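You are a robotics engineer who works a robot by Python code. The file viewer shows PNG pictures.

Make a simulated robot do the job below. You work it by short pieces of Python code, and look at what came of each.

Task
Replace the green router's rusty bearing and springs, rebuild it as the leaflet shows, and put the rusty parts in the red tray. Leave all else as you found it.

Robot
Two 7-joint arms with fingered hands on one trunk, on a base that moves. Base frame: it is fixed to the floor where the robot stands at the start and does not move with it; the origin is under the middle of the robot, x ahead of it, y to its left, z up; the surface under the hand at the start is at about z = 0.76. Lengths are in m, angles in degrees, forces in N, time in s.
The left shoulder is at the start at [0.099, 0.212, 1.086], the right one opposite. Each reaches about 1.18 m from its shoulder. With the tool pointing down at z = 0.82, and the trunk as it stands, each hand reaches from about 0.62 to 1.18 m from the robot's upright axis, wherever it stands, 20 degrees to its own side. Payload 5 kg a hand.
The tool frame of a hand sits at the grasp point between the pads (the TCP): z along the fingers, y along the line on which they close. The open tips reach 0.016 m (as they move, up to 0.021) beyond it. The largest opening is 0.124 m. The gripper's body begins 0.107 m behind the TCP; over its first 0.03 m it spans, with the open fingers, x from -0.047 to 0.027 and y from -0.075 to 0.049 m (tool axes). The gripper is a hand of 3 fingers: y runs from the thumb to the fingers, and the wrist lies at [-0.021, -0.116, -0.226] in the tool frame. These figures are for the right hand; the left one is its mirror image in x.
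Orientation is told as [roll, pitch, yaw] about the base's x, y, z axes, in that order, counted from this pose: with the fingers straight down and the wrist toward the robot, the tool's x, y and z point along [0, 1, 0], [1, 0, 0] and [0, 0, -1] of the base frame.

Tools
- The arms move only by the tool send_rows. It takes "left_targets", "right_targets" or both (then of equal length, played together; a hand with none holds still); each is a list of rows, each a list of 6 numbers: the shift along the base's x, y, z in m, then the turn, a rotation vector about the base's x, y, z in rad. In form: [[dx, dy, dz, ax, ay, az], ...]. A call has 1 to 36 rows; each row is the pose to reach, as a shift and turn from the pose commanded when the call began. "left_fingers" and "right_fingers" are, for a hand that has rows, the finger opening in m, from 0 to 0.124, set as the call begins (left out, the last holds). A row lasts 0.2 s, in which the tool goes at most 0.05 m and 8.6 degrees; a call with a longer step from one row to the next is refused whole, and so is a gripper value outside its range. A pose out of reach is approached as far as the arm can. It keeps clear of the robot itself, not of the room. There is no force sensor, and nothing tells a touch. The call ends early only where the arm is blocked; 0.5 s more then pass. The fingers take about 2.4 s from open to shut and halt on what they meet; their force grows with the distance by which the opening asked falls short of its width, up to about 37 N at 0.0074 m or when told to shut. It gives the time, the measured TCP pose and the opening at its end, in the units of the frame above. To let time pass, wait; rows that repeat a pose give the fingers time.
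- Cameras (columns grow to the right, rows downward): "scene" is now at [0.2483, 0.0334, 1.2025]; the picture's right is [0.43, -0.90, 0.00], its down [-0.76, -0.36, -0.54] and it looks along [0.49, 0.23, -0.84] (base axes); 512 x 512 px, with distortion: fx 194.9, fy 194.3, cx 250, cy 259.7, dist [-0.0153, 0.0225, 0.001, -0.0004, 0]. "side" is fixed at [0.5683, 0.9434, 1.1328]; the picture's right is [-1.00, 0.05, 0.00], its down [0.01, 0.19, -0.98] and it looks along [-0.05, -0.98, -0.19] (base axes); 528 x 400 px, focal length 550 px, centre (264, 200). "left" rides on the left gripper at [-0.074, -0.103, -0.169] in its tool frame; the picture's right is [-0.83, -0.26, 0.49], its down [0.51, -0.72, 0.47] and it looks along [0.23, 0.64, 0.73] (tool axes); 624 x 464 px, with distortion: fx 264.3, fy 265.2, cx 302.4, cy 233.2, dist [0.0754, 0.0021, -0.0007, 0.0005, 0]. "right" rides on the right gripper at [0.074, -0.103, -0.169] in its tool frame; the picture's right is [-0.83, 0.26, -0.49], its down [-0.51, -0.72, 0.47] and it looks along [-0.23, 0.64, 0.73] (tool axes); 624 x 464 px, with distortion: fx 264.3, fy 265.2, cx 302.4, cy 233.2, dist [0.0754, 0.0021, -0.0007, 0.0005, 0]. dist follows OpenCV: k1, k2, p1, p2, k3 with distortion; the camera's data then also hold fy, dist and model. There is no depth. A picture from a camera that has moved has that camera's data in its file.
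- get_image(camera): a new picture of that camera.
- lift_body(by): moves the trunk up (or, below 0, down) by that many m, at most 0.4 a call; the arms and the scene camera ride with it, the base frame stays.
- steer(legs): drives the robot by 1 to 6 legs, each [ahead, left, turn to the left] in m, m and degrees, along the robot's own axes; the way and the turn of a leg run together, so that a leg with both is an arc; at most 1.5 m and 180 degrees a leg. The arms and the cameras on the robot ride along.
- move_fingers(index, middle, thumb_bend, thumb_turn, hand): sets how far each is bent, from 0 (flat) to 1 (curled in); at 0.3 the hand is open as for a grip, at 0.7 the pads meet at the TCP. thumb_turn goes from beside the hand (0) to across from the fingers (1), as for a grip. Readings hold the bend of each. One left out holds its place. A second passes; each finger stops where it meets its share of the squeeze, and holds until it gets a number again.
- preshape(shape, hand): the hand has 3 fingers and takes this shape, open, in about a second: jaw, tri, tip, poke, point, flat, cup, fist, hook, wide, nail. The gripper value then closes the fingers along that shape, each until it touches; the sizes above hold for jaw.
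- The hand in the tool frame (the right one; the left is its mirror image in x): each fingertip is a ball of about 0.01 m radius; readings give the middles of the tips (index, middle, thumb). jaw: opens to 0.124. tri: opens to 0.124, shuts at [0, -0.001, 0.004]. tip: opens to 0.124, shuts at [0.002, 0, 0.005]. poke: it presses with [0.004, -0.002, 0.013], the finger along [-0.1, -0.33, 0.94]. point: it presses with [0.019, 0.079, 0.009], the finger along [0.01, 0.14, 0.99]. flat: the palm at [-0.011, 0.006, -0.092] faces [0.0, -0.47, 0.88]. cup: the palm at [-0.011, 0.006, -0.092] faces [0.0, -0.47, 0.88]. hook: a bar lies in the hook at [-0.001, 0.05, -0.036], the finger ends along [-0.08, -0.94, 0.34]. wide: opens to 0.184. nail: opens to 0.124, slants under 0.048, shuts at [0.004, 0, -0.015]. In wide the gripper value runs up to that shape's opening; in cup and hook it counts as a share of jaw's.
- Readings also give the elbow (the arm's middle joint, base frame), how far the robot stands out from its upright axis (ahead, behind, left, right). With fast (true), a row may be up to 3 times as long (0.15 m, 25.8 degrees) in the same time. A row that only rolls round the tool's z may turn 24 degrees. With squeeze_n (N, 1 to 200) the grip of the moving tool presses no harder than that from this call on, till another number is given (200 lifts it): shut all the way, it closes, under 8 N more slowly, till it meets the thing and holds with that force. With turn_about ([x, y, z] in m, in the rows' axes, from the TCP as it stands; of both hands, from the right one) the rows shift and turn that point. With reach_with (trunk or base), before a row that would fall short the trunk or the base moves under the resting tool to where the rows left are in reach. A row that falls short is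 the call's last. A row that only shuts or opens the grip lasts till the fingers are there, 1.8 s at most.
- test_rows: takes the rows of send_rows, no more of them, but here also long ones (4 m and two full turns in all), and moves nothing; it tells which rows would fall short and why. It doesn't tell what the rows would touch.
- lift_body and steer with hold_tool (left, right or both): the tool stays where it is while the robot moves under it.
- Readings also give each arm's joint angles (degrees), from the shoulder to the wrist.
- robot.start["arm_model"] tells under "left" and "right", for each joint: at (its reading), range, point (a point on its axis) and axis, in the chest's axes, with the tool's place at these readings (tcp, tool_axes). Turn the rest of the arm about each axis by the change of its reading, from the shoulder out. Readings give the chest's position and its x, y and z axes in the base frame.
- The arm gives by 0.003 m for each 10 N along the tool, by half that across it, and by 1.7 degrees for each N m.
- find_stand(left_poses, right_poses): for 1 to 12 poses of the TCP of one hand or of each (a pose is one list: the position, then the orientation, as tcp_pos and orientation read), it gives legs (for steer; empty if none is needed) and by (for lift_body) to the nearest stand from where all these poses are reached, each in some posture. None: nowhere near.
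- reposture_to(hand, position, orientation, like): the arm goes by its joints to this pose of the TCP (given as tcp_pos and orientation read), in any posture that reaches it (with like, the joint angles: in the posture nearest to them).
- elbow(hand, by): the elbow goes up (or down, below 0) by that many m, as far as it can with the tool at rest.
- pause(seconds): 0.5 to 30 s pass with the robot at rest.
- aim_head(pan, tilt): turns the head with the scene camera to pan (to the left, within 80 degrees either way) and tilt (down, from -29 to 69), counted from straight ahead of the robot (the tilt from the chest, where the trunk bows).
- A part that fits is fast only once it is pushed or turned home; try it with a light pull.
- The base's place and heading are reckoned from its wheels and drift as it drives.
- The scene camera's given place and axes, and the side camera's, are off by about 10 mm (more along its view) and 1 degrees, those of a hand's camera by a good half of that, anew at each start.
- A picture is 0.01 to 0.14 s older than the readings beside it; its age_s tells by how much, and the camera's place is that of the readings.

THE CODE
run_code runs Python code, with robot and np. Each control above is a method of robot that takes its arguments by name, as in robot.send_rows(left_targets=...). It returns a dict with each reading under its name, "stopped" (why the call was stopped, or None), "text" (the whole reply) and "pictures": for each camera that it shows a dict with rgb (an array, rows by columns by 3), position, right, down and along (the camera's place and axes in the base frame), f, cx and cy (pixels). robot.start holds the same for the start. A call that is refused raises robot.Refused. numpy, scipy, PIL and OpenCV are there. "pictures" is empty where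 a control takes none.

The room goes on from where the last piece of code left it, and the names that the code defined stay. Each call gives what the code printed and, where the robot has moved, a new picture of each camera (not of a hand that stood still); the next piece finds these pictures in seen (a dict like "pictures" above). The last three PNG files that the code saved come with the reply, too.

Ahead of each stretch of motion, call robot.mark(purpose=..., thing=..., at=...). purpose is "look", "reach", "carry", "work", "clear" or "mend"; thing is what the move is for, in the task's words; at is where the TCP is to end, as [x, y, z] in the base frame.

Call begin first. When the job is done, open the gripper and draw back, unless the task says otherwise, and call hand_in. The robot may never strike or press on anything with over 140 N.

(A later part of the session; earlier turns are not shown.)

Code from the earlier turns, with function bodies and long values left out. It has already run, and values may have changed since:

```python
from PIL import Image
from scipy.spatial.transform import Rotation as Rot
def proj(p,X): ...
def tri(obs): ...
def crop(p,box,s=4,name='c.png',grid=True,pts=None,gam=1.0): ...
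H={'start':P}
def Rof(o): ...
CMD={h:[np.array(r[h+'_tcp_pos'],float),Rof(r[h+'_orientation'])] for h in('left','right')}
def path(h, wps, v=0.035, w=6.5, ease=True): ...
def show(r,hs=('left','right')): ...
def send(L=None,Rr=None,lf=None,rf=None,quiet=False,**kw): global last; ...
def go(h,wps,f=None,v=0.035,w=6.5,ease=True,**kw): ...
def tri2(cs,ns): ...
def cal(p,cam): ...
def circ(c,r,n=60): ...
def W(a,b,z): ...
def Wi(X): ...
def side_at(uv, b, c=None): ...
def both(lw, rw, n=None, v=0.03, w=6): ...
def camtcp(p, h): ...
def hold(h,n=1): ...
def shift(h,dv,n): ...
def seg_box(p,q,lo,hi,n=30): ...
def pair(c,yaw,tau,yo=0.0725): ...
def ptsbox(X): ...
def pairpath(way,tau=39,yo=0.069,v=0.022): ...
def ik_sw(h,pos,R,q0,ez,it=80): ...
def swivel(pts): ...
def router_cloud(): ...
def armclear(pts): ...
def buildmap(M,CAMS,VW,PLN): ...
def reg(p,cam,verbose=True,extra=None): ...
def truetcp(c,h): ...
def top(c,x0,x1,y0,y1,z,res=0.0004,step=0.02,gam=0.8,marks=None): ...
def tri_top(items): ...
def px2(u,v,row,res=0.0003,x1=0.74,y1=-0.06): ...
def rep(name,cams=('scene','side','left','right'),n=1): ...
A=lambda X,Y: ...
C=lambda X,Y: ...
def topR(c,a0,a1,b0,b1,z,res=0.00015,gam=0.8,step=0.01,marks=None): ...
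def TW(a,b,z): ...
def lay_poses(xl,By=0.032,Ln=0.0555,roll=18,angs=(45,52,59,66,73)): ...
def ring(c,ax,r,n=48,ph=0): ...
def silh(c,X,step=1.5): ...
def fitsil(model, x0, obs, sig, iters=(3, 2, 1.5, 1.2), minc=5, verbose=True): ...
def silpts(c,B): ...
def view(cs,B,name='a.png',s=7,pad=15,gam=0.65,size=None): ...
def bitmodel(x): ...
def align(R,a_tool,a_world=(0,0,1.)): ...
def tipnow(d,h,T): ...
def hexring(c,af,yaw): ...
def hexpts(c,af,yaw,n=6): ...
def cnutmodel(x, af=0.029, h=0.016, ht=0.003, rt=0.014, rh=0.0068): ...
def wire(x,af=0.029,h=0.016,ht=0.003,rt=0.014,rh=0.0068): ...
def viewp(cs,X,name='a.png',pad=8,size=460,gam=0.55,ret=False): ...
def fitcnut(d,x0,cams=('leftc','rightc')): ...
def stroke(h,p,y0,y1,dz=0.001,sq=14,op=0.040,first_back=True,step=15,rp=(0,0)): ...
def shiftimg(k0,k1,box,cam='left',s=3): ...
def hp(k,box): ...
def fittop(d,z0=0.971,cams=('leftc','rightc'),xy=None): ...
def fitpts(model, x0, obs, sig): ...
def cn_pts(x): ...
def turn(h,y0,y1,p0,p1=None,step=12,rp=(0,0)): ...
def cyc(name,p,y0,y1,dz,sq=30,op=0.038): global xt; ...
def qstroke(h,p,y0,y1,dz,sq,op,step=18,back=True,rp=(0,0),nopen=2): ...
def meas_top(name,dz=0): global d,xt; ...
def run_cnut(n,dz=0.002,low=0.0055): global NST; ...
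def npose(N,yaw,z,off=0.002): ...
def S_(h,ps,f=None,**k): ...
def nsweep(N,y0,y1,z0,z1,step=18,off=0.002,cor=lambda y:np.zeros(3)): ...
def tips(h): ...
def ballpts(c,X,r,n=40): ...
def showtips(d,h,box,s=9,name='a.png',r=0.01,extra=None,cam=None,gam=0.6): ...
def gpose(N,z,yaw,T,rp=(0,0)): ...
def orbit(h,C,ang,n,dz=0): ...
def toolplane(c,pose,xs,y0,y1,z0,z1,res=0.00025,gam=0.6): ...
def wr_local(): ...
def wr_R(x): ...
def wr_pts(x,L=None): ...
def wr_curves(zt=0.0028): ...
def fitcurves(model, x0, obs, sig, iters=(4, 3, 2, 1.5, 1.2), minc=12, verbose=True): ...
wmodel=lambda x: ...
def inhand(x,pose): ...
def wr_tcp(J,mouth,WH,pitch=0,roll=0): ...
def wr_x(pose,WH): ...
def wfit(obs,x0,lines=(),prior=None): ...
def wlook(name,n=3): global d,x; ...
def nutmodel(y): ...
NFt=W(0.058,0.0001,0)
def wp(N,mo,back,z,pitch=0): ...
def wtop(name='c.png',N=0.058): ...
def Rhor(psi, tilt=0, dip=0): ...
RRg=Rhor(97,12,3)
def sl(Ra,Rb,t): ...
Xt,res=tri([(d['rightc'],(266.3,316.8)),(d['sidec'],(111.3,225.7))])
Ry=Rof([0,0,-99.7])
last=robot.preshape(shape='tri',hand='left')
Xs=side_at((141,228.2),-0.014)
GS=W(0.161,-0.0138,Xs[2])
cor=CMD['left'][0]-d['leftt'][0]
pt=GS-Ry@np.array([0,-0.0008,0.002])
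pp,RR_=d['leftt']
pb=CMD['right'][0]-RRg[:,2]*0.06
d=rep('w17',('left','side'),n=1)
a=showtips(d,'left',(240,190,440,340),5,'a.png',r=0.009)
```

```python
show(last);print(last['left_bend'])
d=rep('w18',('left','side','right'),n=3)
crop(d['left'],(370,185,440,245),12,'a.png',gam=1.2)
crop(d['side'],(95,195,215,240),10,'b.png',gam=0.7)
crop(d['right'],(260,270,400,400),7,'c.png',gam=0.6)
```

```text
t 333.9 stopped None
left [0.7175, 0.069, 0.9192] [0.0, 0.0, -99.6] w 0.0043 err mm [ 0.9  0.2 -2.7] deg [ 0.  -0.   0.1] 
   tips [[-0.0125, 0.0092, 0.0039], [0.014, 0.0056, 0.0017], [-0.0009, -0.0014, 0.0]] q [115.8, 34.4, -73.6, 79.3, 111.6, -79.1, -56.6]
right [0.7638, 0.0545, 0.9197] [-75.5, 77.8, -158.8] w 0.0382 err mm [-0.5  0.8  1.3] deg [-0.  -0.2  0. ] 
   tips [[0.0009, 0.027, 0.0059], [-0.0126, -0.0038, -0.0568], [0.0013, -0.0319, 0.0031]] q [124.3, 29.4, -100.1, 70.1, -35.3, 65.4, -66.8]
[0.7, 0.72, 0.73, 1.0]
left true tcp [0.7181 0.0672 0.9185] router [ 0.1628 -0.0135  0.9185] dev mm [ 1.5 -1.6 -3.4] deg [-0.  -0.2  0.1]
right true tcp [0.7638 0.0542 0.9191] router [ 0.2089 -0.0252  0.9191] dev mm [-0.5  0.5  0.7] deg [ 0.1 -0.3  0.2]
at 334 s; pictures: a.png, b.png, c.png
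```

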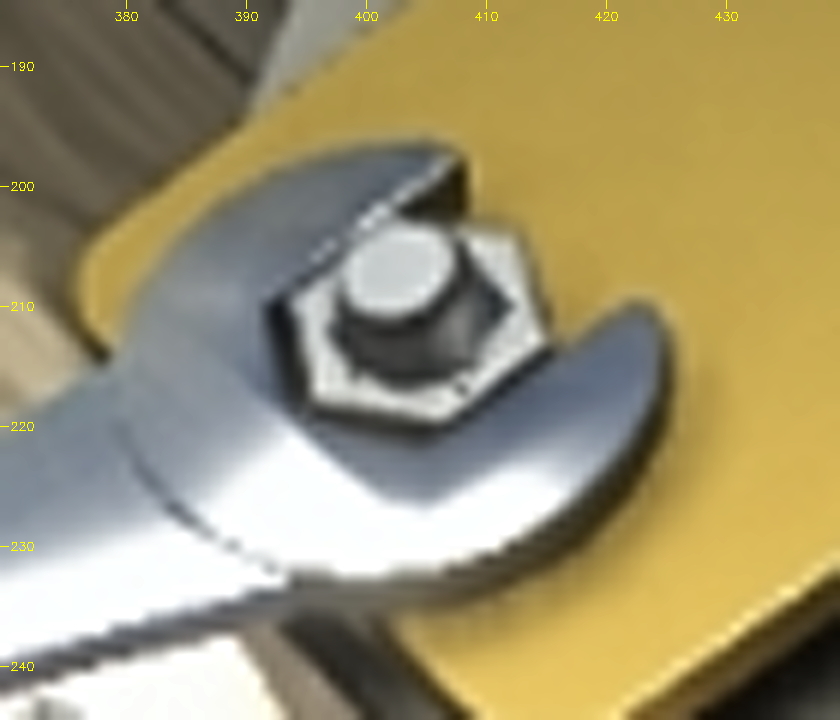

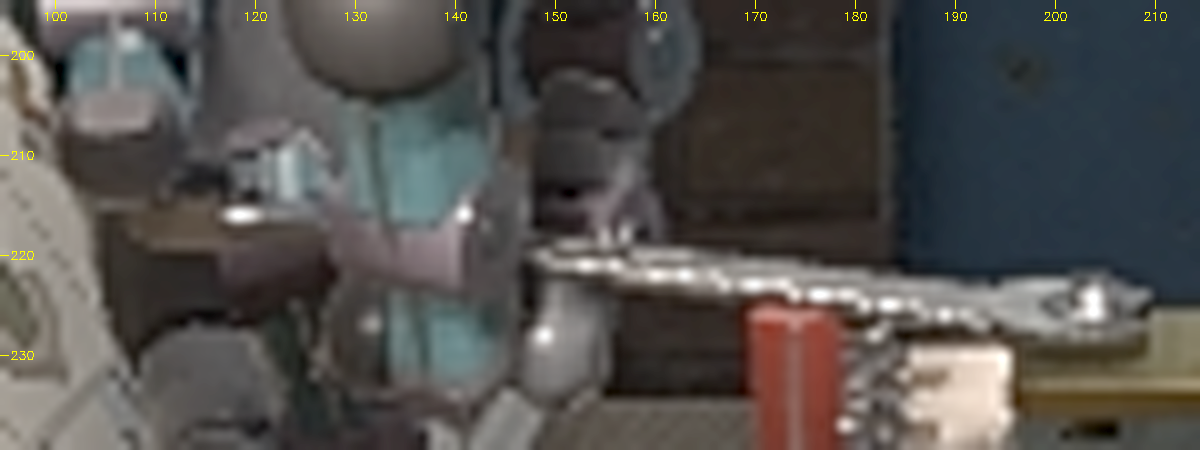

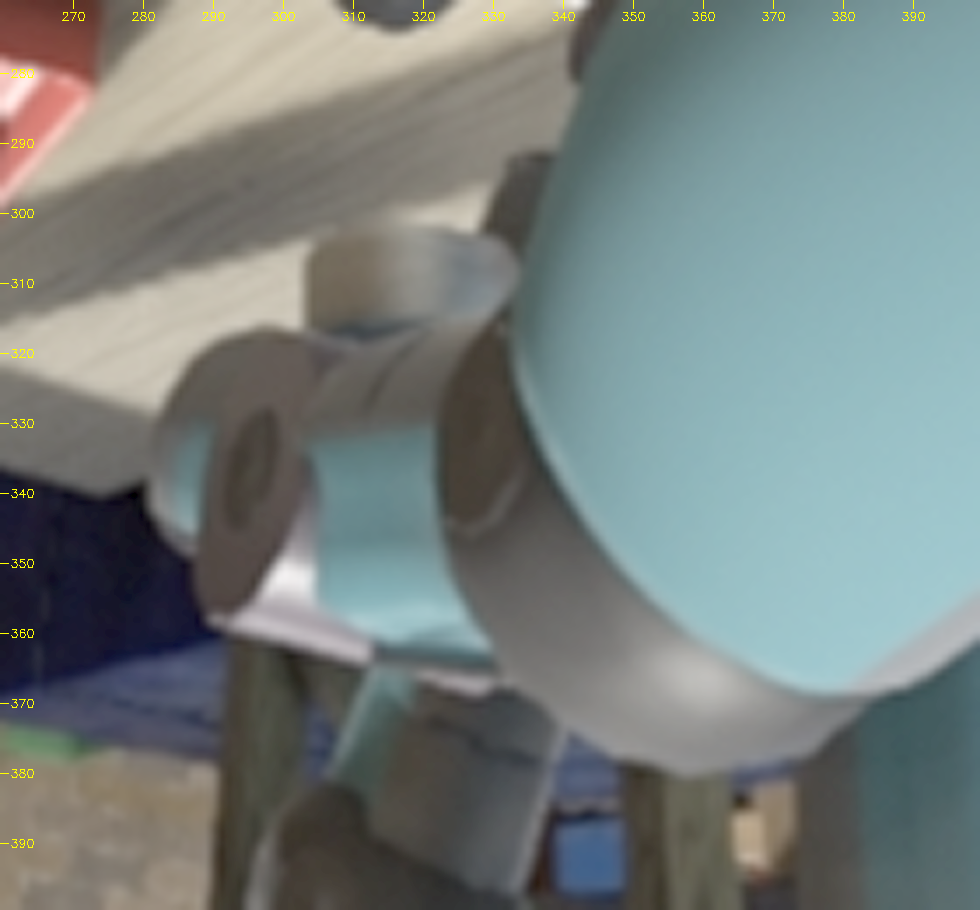

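```python
robot.mark(purpose='mend',thing='wrench',at=[float(v) for v in CMD['left'][0]+[0,0,-0.016]])
go('left',[(CMD['left'][0]+[-0.0005,0,-0.016],None)],v=0.006)
d=rep('w19',('left','side','right'),n=2)
crop(d['left'],(250,170,440,310),5,'a.png',gam=1.)
showtips(d,'right',(95,195,215,250),10,'b.png',cam='side',r=0.009)
showtips(d,'right',(270,240,360,350),8,'c.png',r=0.009,extra=ring(Xt,[0.22,0,1],0.0103))
```

```text
t 335.4 stopped None
left [0.7168, 0.0681, 0.9056] [0.0, -0.2, -99.8] w 0.003 err mm [ 0.7 -0.7 -0.3] deg [-0.2  0.  -0.1] 
   tips [[-0.012, 0.0099, 0.0041], [0.014, 0.0056, 0.0017], [-0.0009, -0.0014, 0.0]] q [114.6, 34.4, -73.5, 79.3, 111.1, -78.5, -57.2]
left true tcp [0.7151 0.0676 0.9066] router [ 0.1598 -0.0131  0.9066] dev mm [-1.  -1.2  0.7] deg [-0.2  0.1  0. ]
right true tcp [0.7637 0.0536 0.9198] router [ 0.2088 -0.0257  0.9198] dev mm [-0.6 -0.1  1.4] deg [ 0.  -0.2  0.2]
at 335 s; pictures: scene, right, left, side, a.png, b.png, c.png
```

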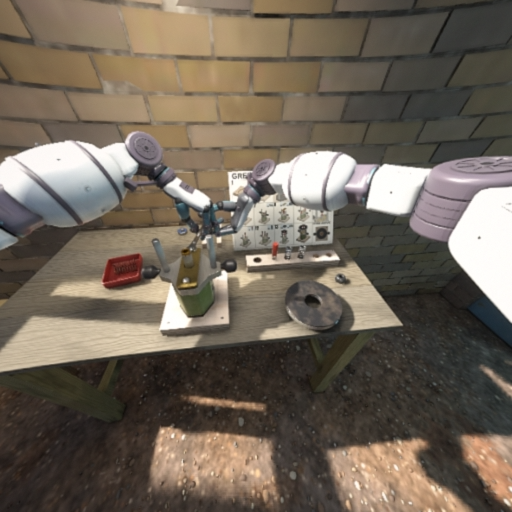

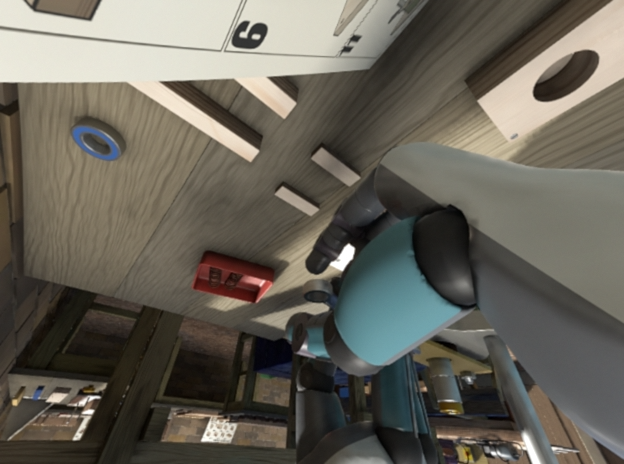

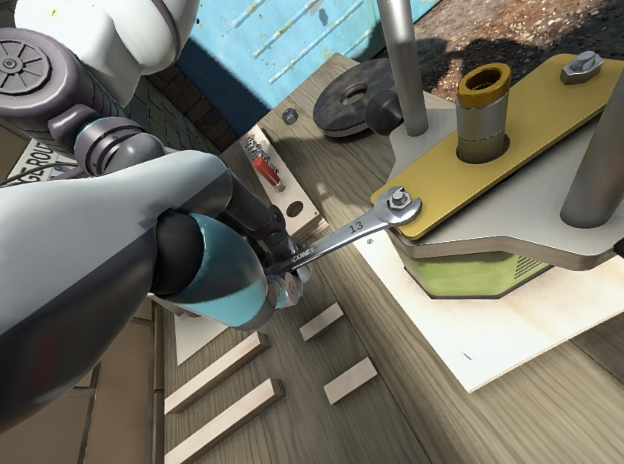

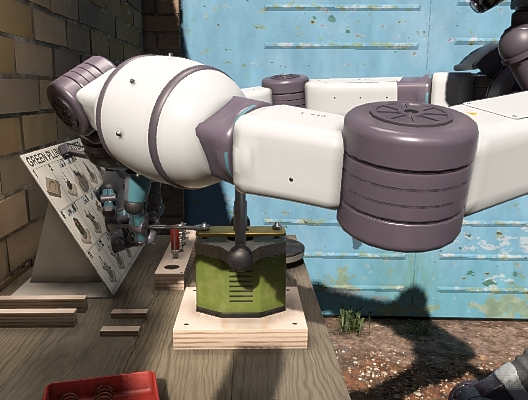

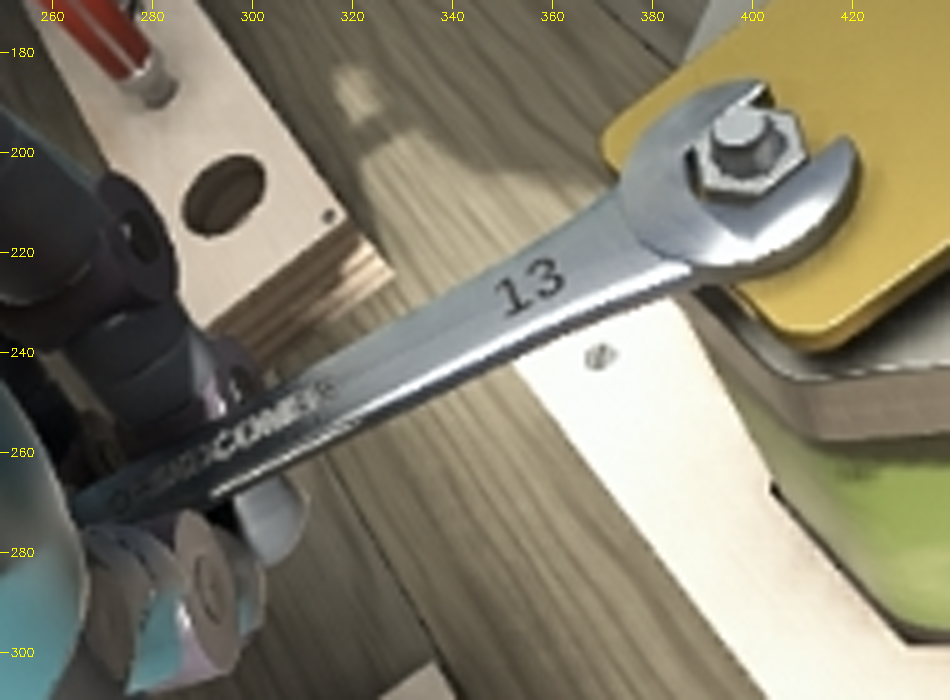

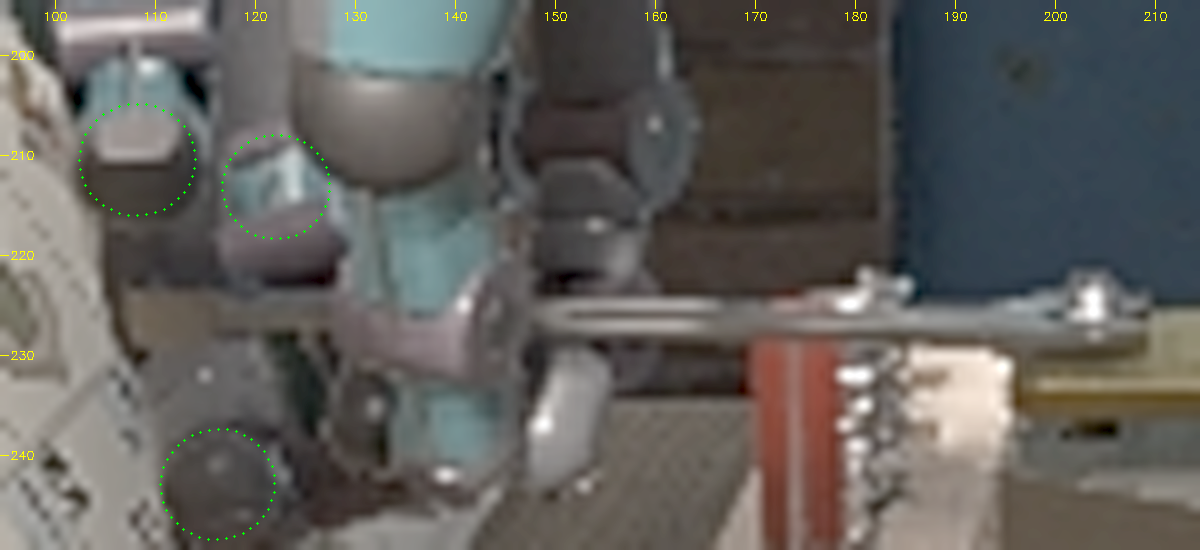

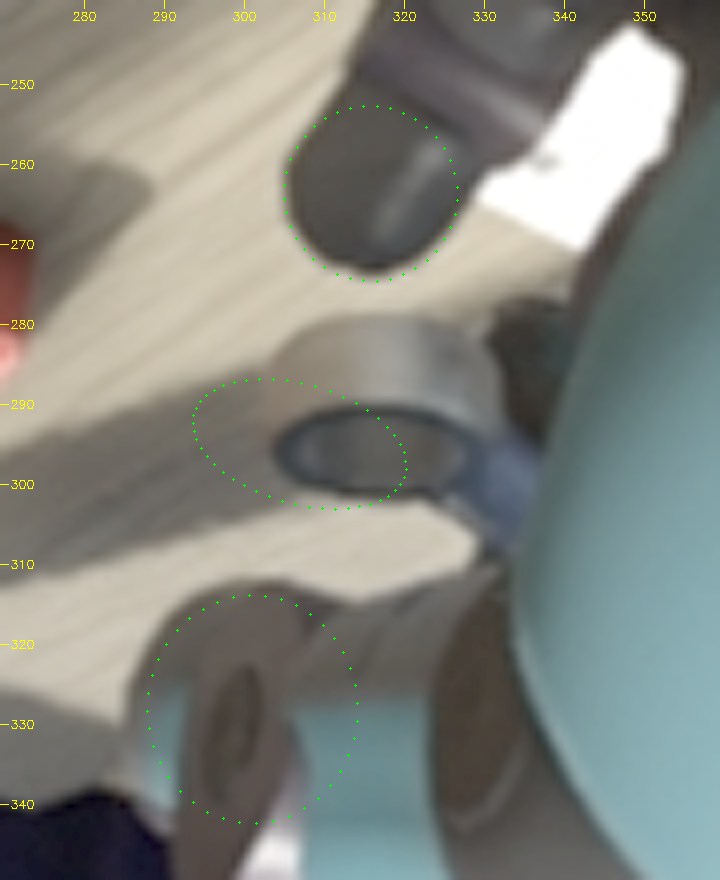

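```python
go('left',[(CMD['left'][0]+[0,0,0.005],None)],v=0.003)
d=rep('w20',('left','side','right'),n=3)
Image.fromarray(np.hstack([crop(H[k]['left'],(355,170,435,240),7,None,gam=1.) for k in('w19','w20')])).save('a.png')
Image.fromarray(np.vstack([crop(H[k]['side'],(95,205,215,240),10,None,gam=0.7) for k in('w19','w20')])).save('b.png')
Image.fromarray(np.hstack([crop(H[k]['left'],(250,230,330,310),7,None,gam=0.6) for k in('w19','w20')])).save('c.png')
```

```text
t 336.2 stopped None
left [0.7169, 0.07, 0.9111] [0.0, -0.2, -99.8] w 0.0028 err mm [0.8 1.2 0.2] deg [-0.2  0.  -0.1] 
   tips [[-0.012, 0.0099, 0.0041], [0.014, 0.0056, 0.0017], [-0.0014, -0.0001, -0.0005]] q [114.8, 34.5, -73.2, 79.4, 111.2, -78.9, -57.1]
left true tcp [0.7173 0.0682 0.9096] router [ 0.162  -0.0124  0.9096] dev mm [ 1.2 -0.6 -1.3] deg [-0.1  0.   0. ]
right true tcp [0.7632 0.0554 0.9184] router [ 0.2083 -0.024   0.9184] dev mm [-1.1  1.7  0. ] deg [-0.  -0.2  0.1]
at 336 s; pictures: scene, left, side, a.png, b.png, c.png
```

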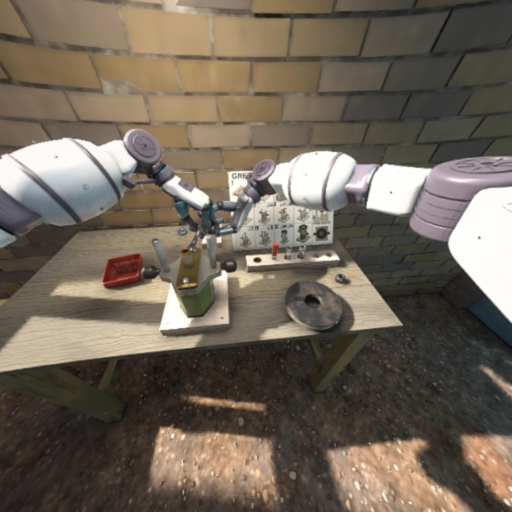

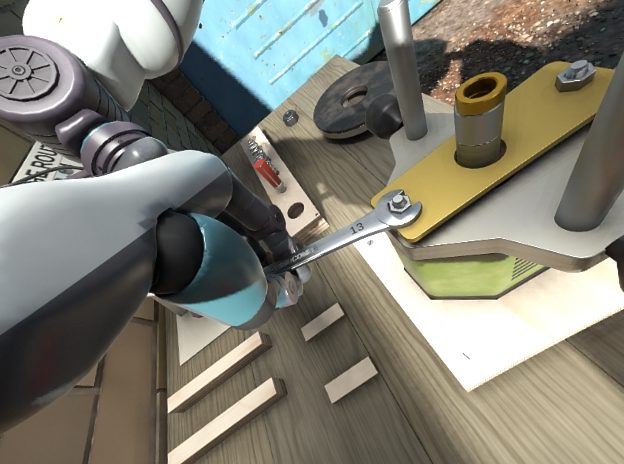

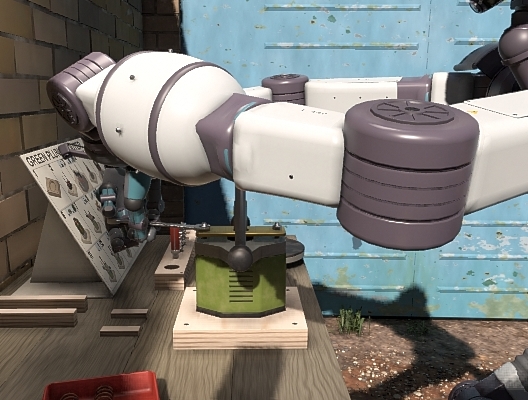

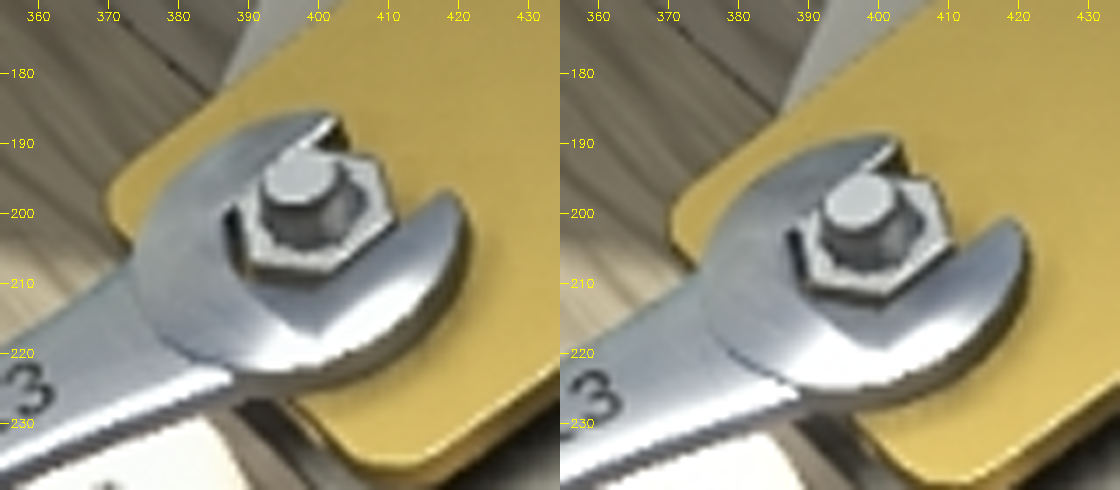

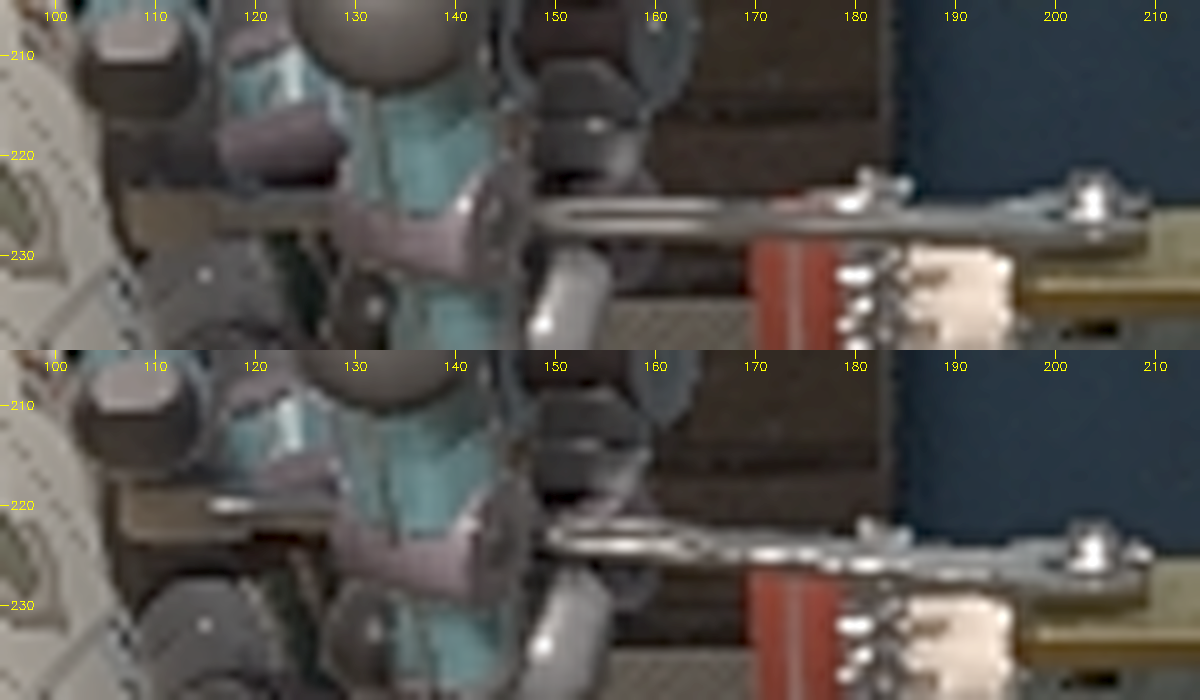

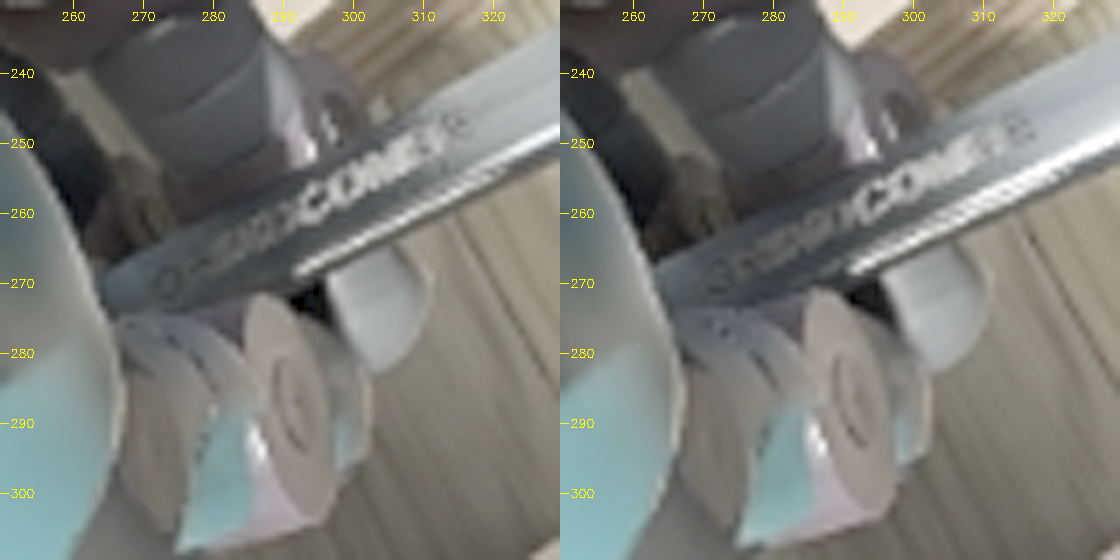

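```python
crop(d['right'],(285,270,350,325),14,'a.png',gam=0.6)
crop(d['side'],(98,208,132,232),26,'b.png',gam=0.5)
```

```text
at 336 s; pictures: a.png, b.png
```

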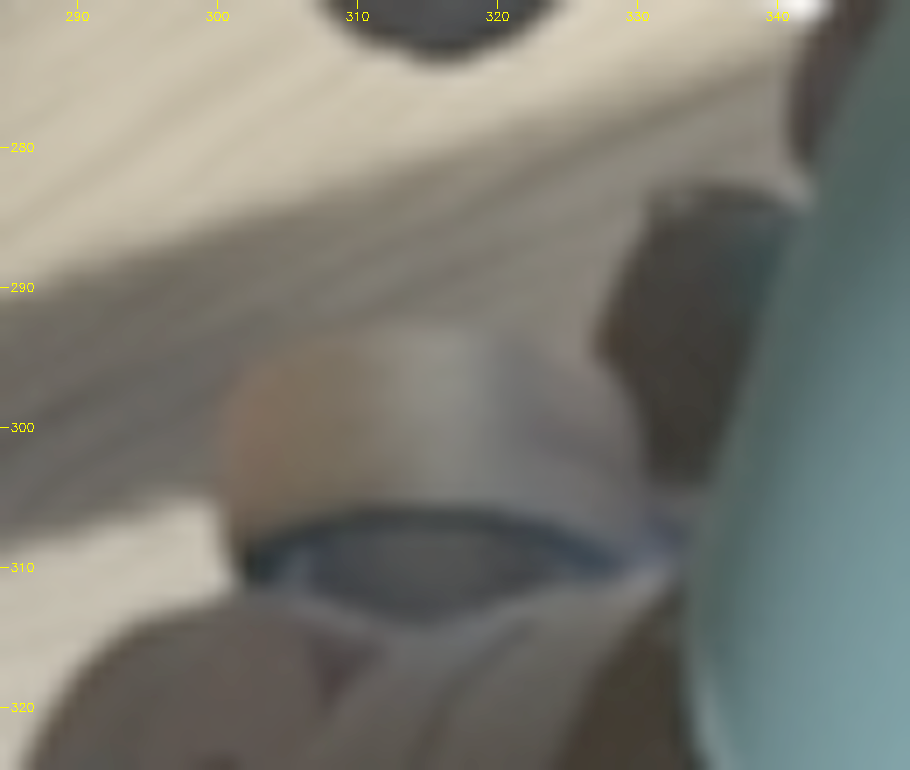

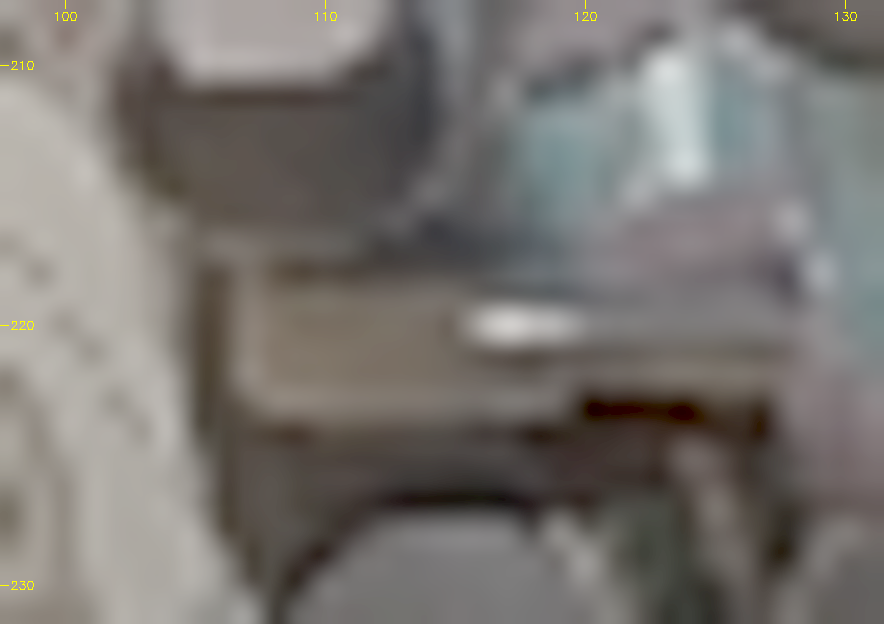

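```python
RG,res=tri([(d['rightc'],(315.5,304)),(d['sidec'],(112.6,220.0))]);print(RG,res)
TT=np.array([0.002,0.0,0.004]);corR=CMD['right'][0]-d['rightt'][0]
pg=RG-RRg@TT+corR*0.6
robot.mark(purpose='mend',thing='wrench',at=[float(v) for v in pg])
go('right',[(pg,RRg)],v=0.006)
send(Rr=hold('right',1),rf=0.0,squeeze_n=30)
d=rep('w21',('right','side'),n=1);pp,RR_=d['rightt'];print(RR_.T@(RG-pp))
showtips(d,'right',(260,230,380,350),7,'a.png',r=0.009);showtips(d,'right',(95,195,215,250),10,'b.png',cam='side',r=0.009);
```

```text
[0.7636 0.0516 0.9303] [array([-0.4, -0.4]), array([ 0.2, -0.1])]
t 337.4 stopped None
right [0.7632, 0.0476, 0.9306] [-75.4, 77.9, -158.7] w 0.0342 err mm [ 0.4  1.2 -0.3] deg [ 0.  -0.3  0. ] 
   tips [[0.0009, 0.027, 0.0059], [-0.0126, -0.0038, -0.0568], [-0.0004, -0.0285, 0.0031]] q [125.0, 30.2, -99.7, 70.6, -35.3, 66.2, -66.3]
t 339.0 stopped None
right [0.7627, 0.0481, 0.9305] [-75.5, 77.9, -158.7] w 0.0 err mm [-0.1  1.7 -0.4] deg [ 0.  -0.3  0.1] 
   tips [[0.0031, 0.0058, 0.0045], [-0.0128, -0.0047, -0.0598], [-0.002, -0.0107, 0.0033]] q [125.0, 30.2, -99.7, 70.7, -35.3, 66.2, -66.3]
right true tcp [0.7626 0.0474 0.9315] router [ 0.2078 -0.032   0.9315] dev mm [-0.2  0.9  0.6] deg [ 0.1 -0.3  0.1]
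[0.0017 0.0007 0.0041]
at 339 s; pictures: scene, right, side, a.png, b.png
```

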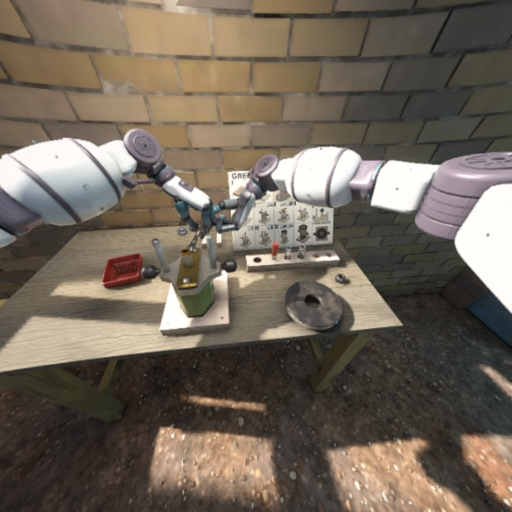

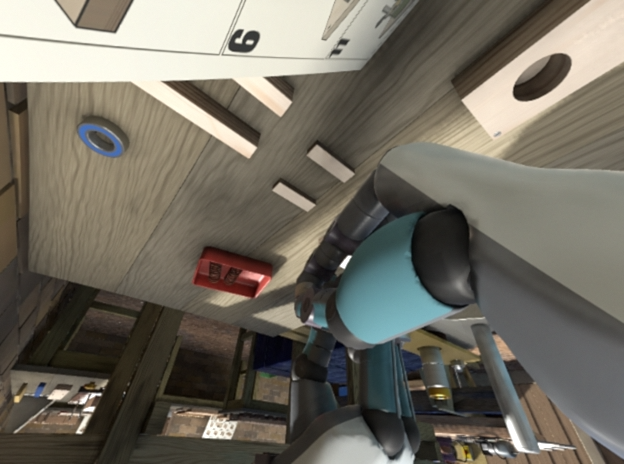

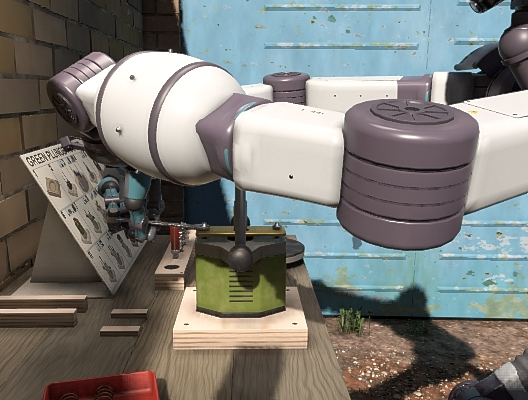

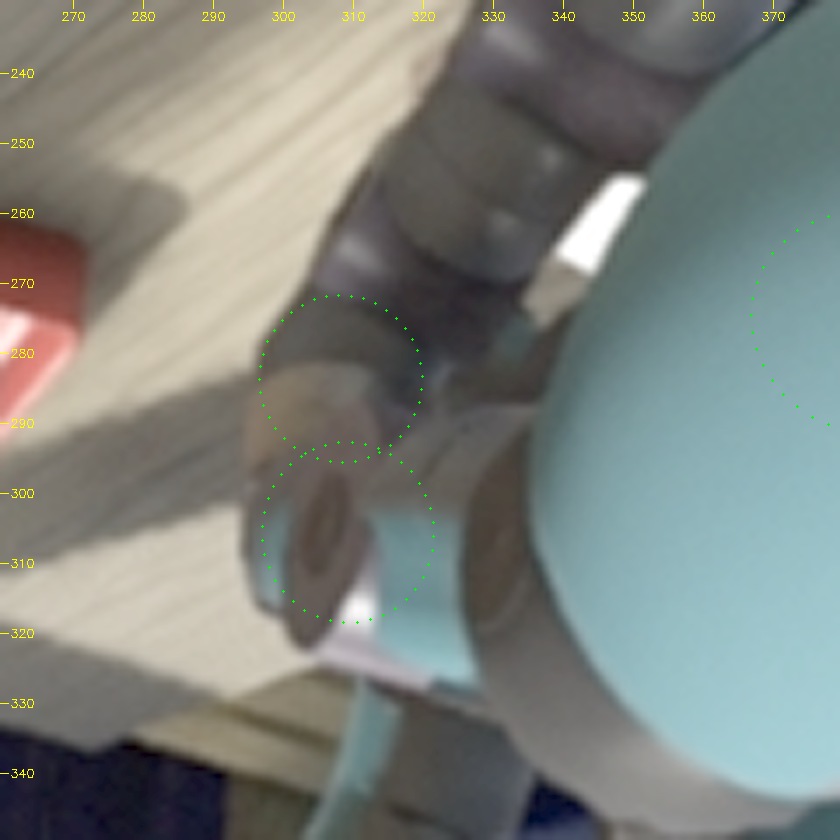

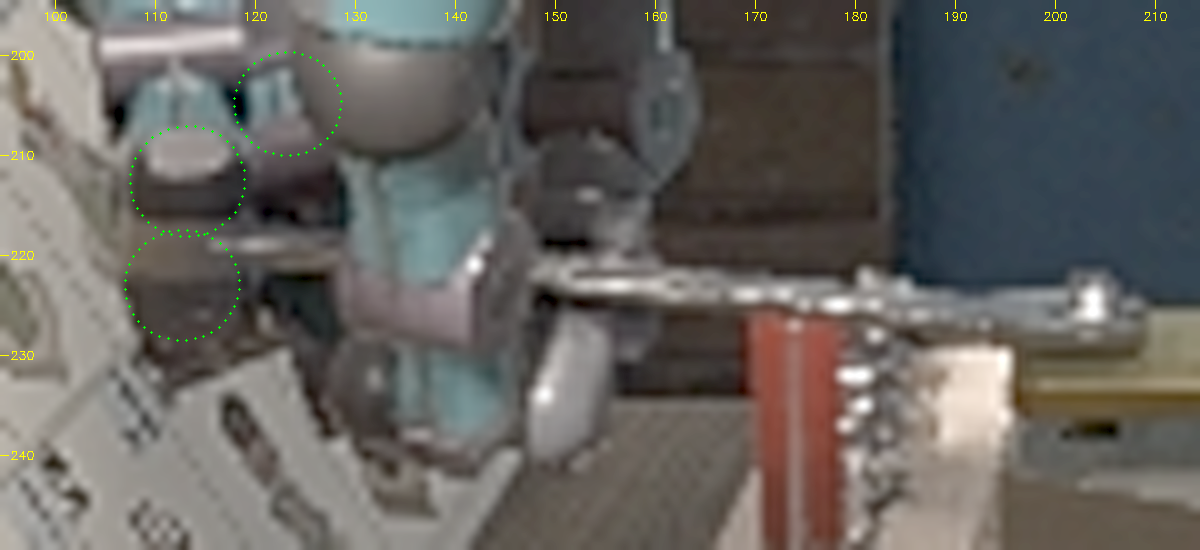

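```python
OBS=(np.array([0.585,0.255,1.05]),Rof([-20,0,-15]))
robot.mark(purpose='clear',thing='wrench',at=[float(v) for v in OBS[0]])
send(L=hold('left',1),lf=0.036,quiet=True)
p0,R0_=CMD['left']
wps=[(p0+[-0.004,0.002,0.055],R0_),(np.array([0.69,0.13,1.03]),[-3,0,-80]),OBS]
Lp=path('left',wps,0.035,7)
Rp=hold('right',4)+shift('right',[0,0.002,-0.011],4)
send(L=Lp,Rr=Rp)
d=rep('w22',('left','right','side'),n=2)
wtop('a.png');showtips(d,'right',(95,195,215,250),10,'b.png',cam='side',r=0.009);
```

```text
t 344.3 stopped None
left [0.5855, 0.257, 1.0496] [-20.4, -0.1, -14.8] w 0.0365 err mm [ 0.5  2.  -0.4] deg [-0.4  0.   0.2] 
   tips [[-0.0121, 0.0281, 0.0047], [0.0122, 0.0269, 0.0035], [-0.0003, -0.0282, 0.0041]] q [123.2, 73.5, -72.3, 117.8, 93.4, -63.5, 38.0]
right [0.7619, 0.0491, 0.9197] [-75.7, 77.7, -158.8] w 0.0 err mm [-0.9  0.7 -0.2] deg [-0.  -0.1  0.2] 
   tips [[0.0031, 0.0058, 0.0045], [-0.0126, -0.0023, -0.0705], [0.0016, -0.0102, 0.0029]] q [123.9, 29.8, -99.7, 70.2, -35.6, 65.8, -66.9]
left true tcp [0.586  0.2553 1.0494] router [0.0256 0.1711 1.0494] dev mm [ 1.   0.3 -0.6] deg [-0.2 -0.1  0.1]
right true tcp [0.7625 0.0485 0.9195] router [ 0.2077 -0.0309  0.9195] dev mm [-0.3  0.1 -0.4] deg [ 0.1 -0.2  0.1]
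at 344 s; pictures: scene, right, left, side, a.png, b.png
```

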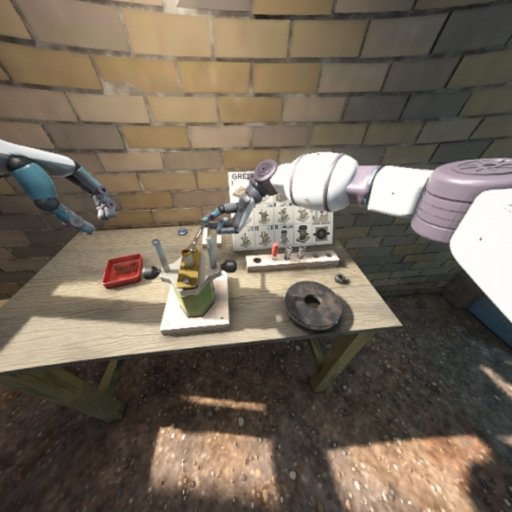

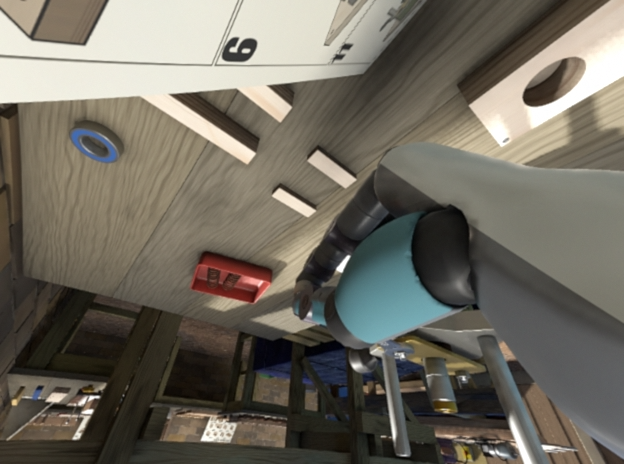

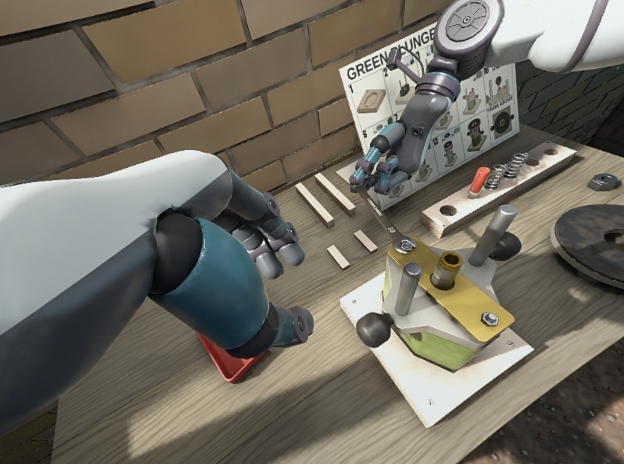

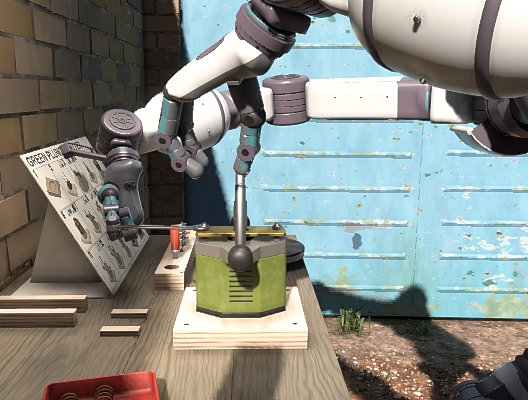

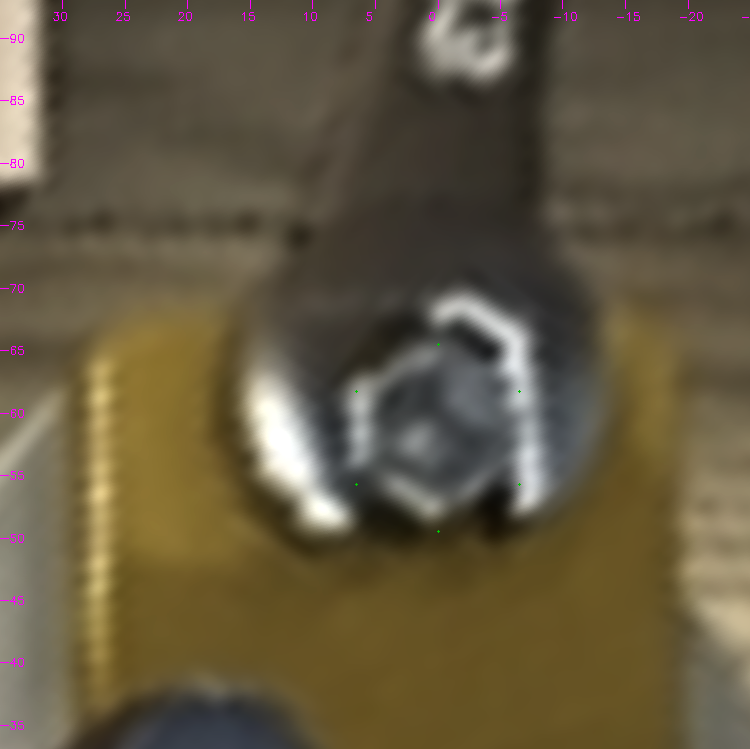

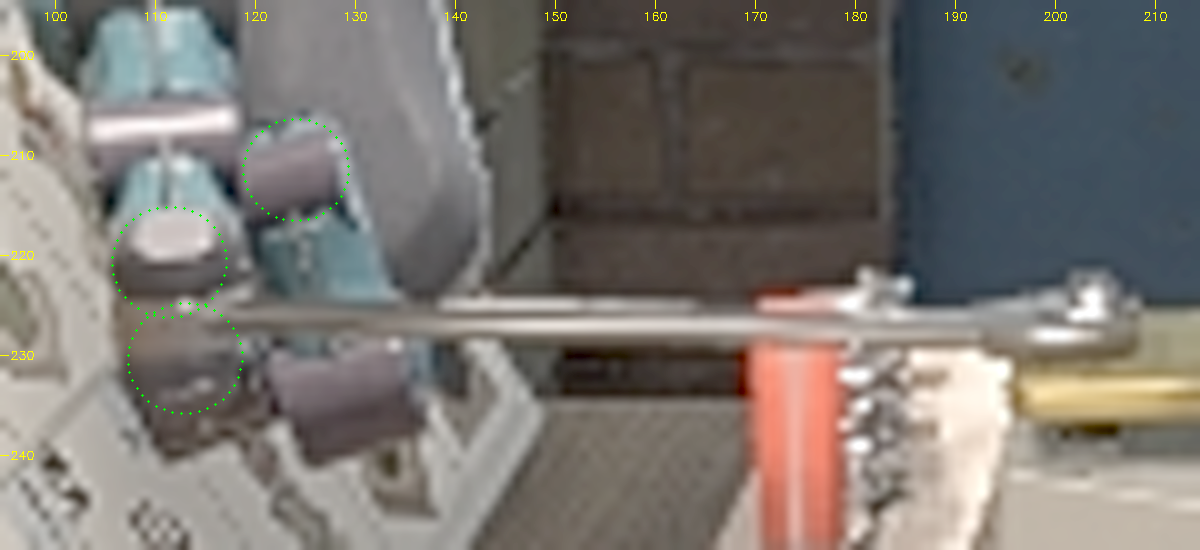

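```python
def dirv(a): return np.array([np.cos(np.radians(a)),np.sin(np.radians(a)),0])
def Tl(th,dl): return Rot.from_rotvec(np.cross([0,0,1.],dirv(th))*np.radians(dl)).as_matrix()
def Rz_(a): return Rot.from_euler('z',a,degrees=True).as_matrix()
DL=7;RB=Rz_(-97)@Tl(-11.5,DL).T@RRg;TRG=np.array([0.0023,-0.002,0.0037]);LW=0.152
def rpose(J,th,psi,zr=0.9212,L=None):
    R=Tl(th,DL)@Rz_(psi)@RB;ringc=np.r_[J[:2],0]+dirv(th)*(LW if L is None else L);ringc[2]=zr
    return ringc-R@TRG,R
pp,RR_=d['rightt'];rc=pp+RR_@TRG;v=rc-NFt;print(rc,np.hypot(*v[:2]),np.degrees(np.arctan2(v[1],v[0])))
robot.mark(purpose='work',thing='far stud nut',at=[float(v) for v in rpose(NFt,25,115)[0]])
rows=[rpose(NFt,-11.5,97,L=0.1525),rpose(NFt,-10.5,97.5,L=0.1515)]+[rpose(NFt,-10.5+a,97.5+a*0.5,L=0.1515) for a in(1.5,3.5,5.5,7.5,9.5,11.5,13)]
send(Rr=rows)
def rlook(name,N=0.058,n=2,cams=('left','right','side')):
    global d
    d=rep(name,cams,n=n);wtop('a.png',N);pp,RR_=d['rightt'];rc=pp+RR_@TRG;v=rc-W(N,0,0);print('ring',rc,'L',np.hypot(*v[:2]).round(4),'theta',np.degrees(np.arctan2(v[1],v[0])).round(1))
    m=proj(d['sidec'],np.array([rc,W(N,0,0.924)]));showtips(d,'right',(m[:,0].min()-18,200,m[:,0].max()+18,250),8,'b.png',cam='side',r=0.009)
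rlook('w23')
```

```text
[0.7646 0.0526 0.9208] 0.15408772154793302 -11.57960344592386
t 346.4 stopped None
right [0.7645, 0.0836, 0.9202] [-72.8, 77.1, -149.3] w 0.0 err mm [ 1.1 -2.2  0.2] deg [ 0.   0.1 -0.2] 
   tips [[0.0031, 0.0058, 0.0045], [-0.0126, -0.0023, -0.0705], [0.0016, -0.0102, 0.0029]] q [123.2, 23.4, -98.6, 62.3, -35.6, 73.2, -70.8]
left true tcp [0.5864 0.2554 1.0491] router [0.0261 0.1712 1.0491] dev mm [ 1.4  0.4 -0.9] deg [-0.2  0.1  0.2]
right true tcp [0.7645 0.0839 0.92  ] router [0.2088 0.0046 0.92  ] dev mm [ 1.1 -1.9 -0. ] deg [0.1 0.  0. ]
ring [0.7662 0.0883 0.9212] L 0.1526 theta 1.8
at 346 s; pictures: scene, right, side, a.png, b.png
```

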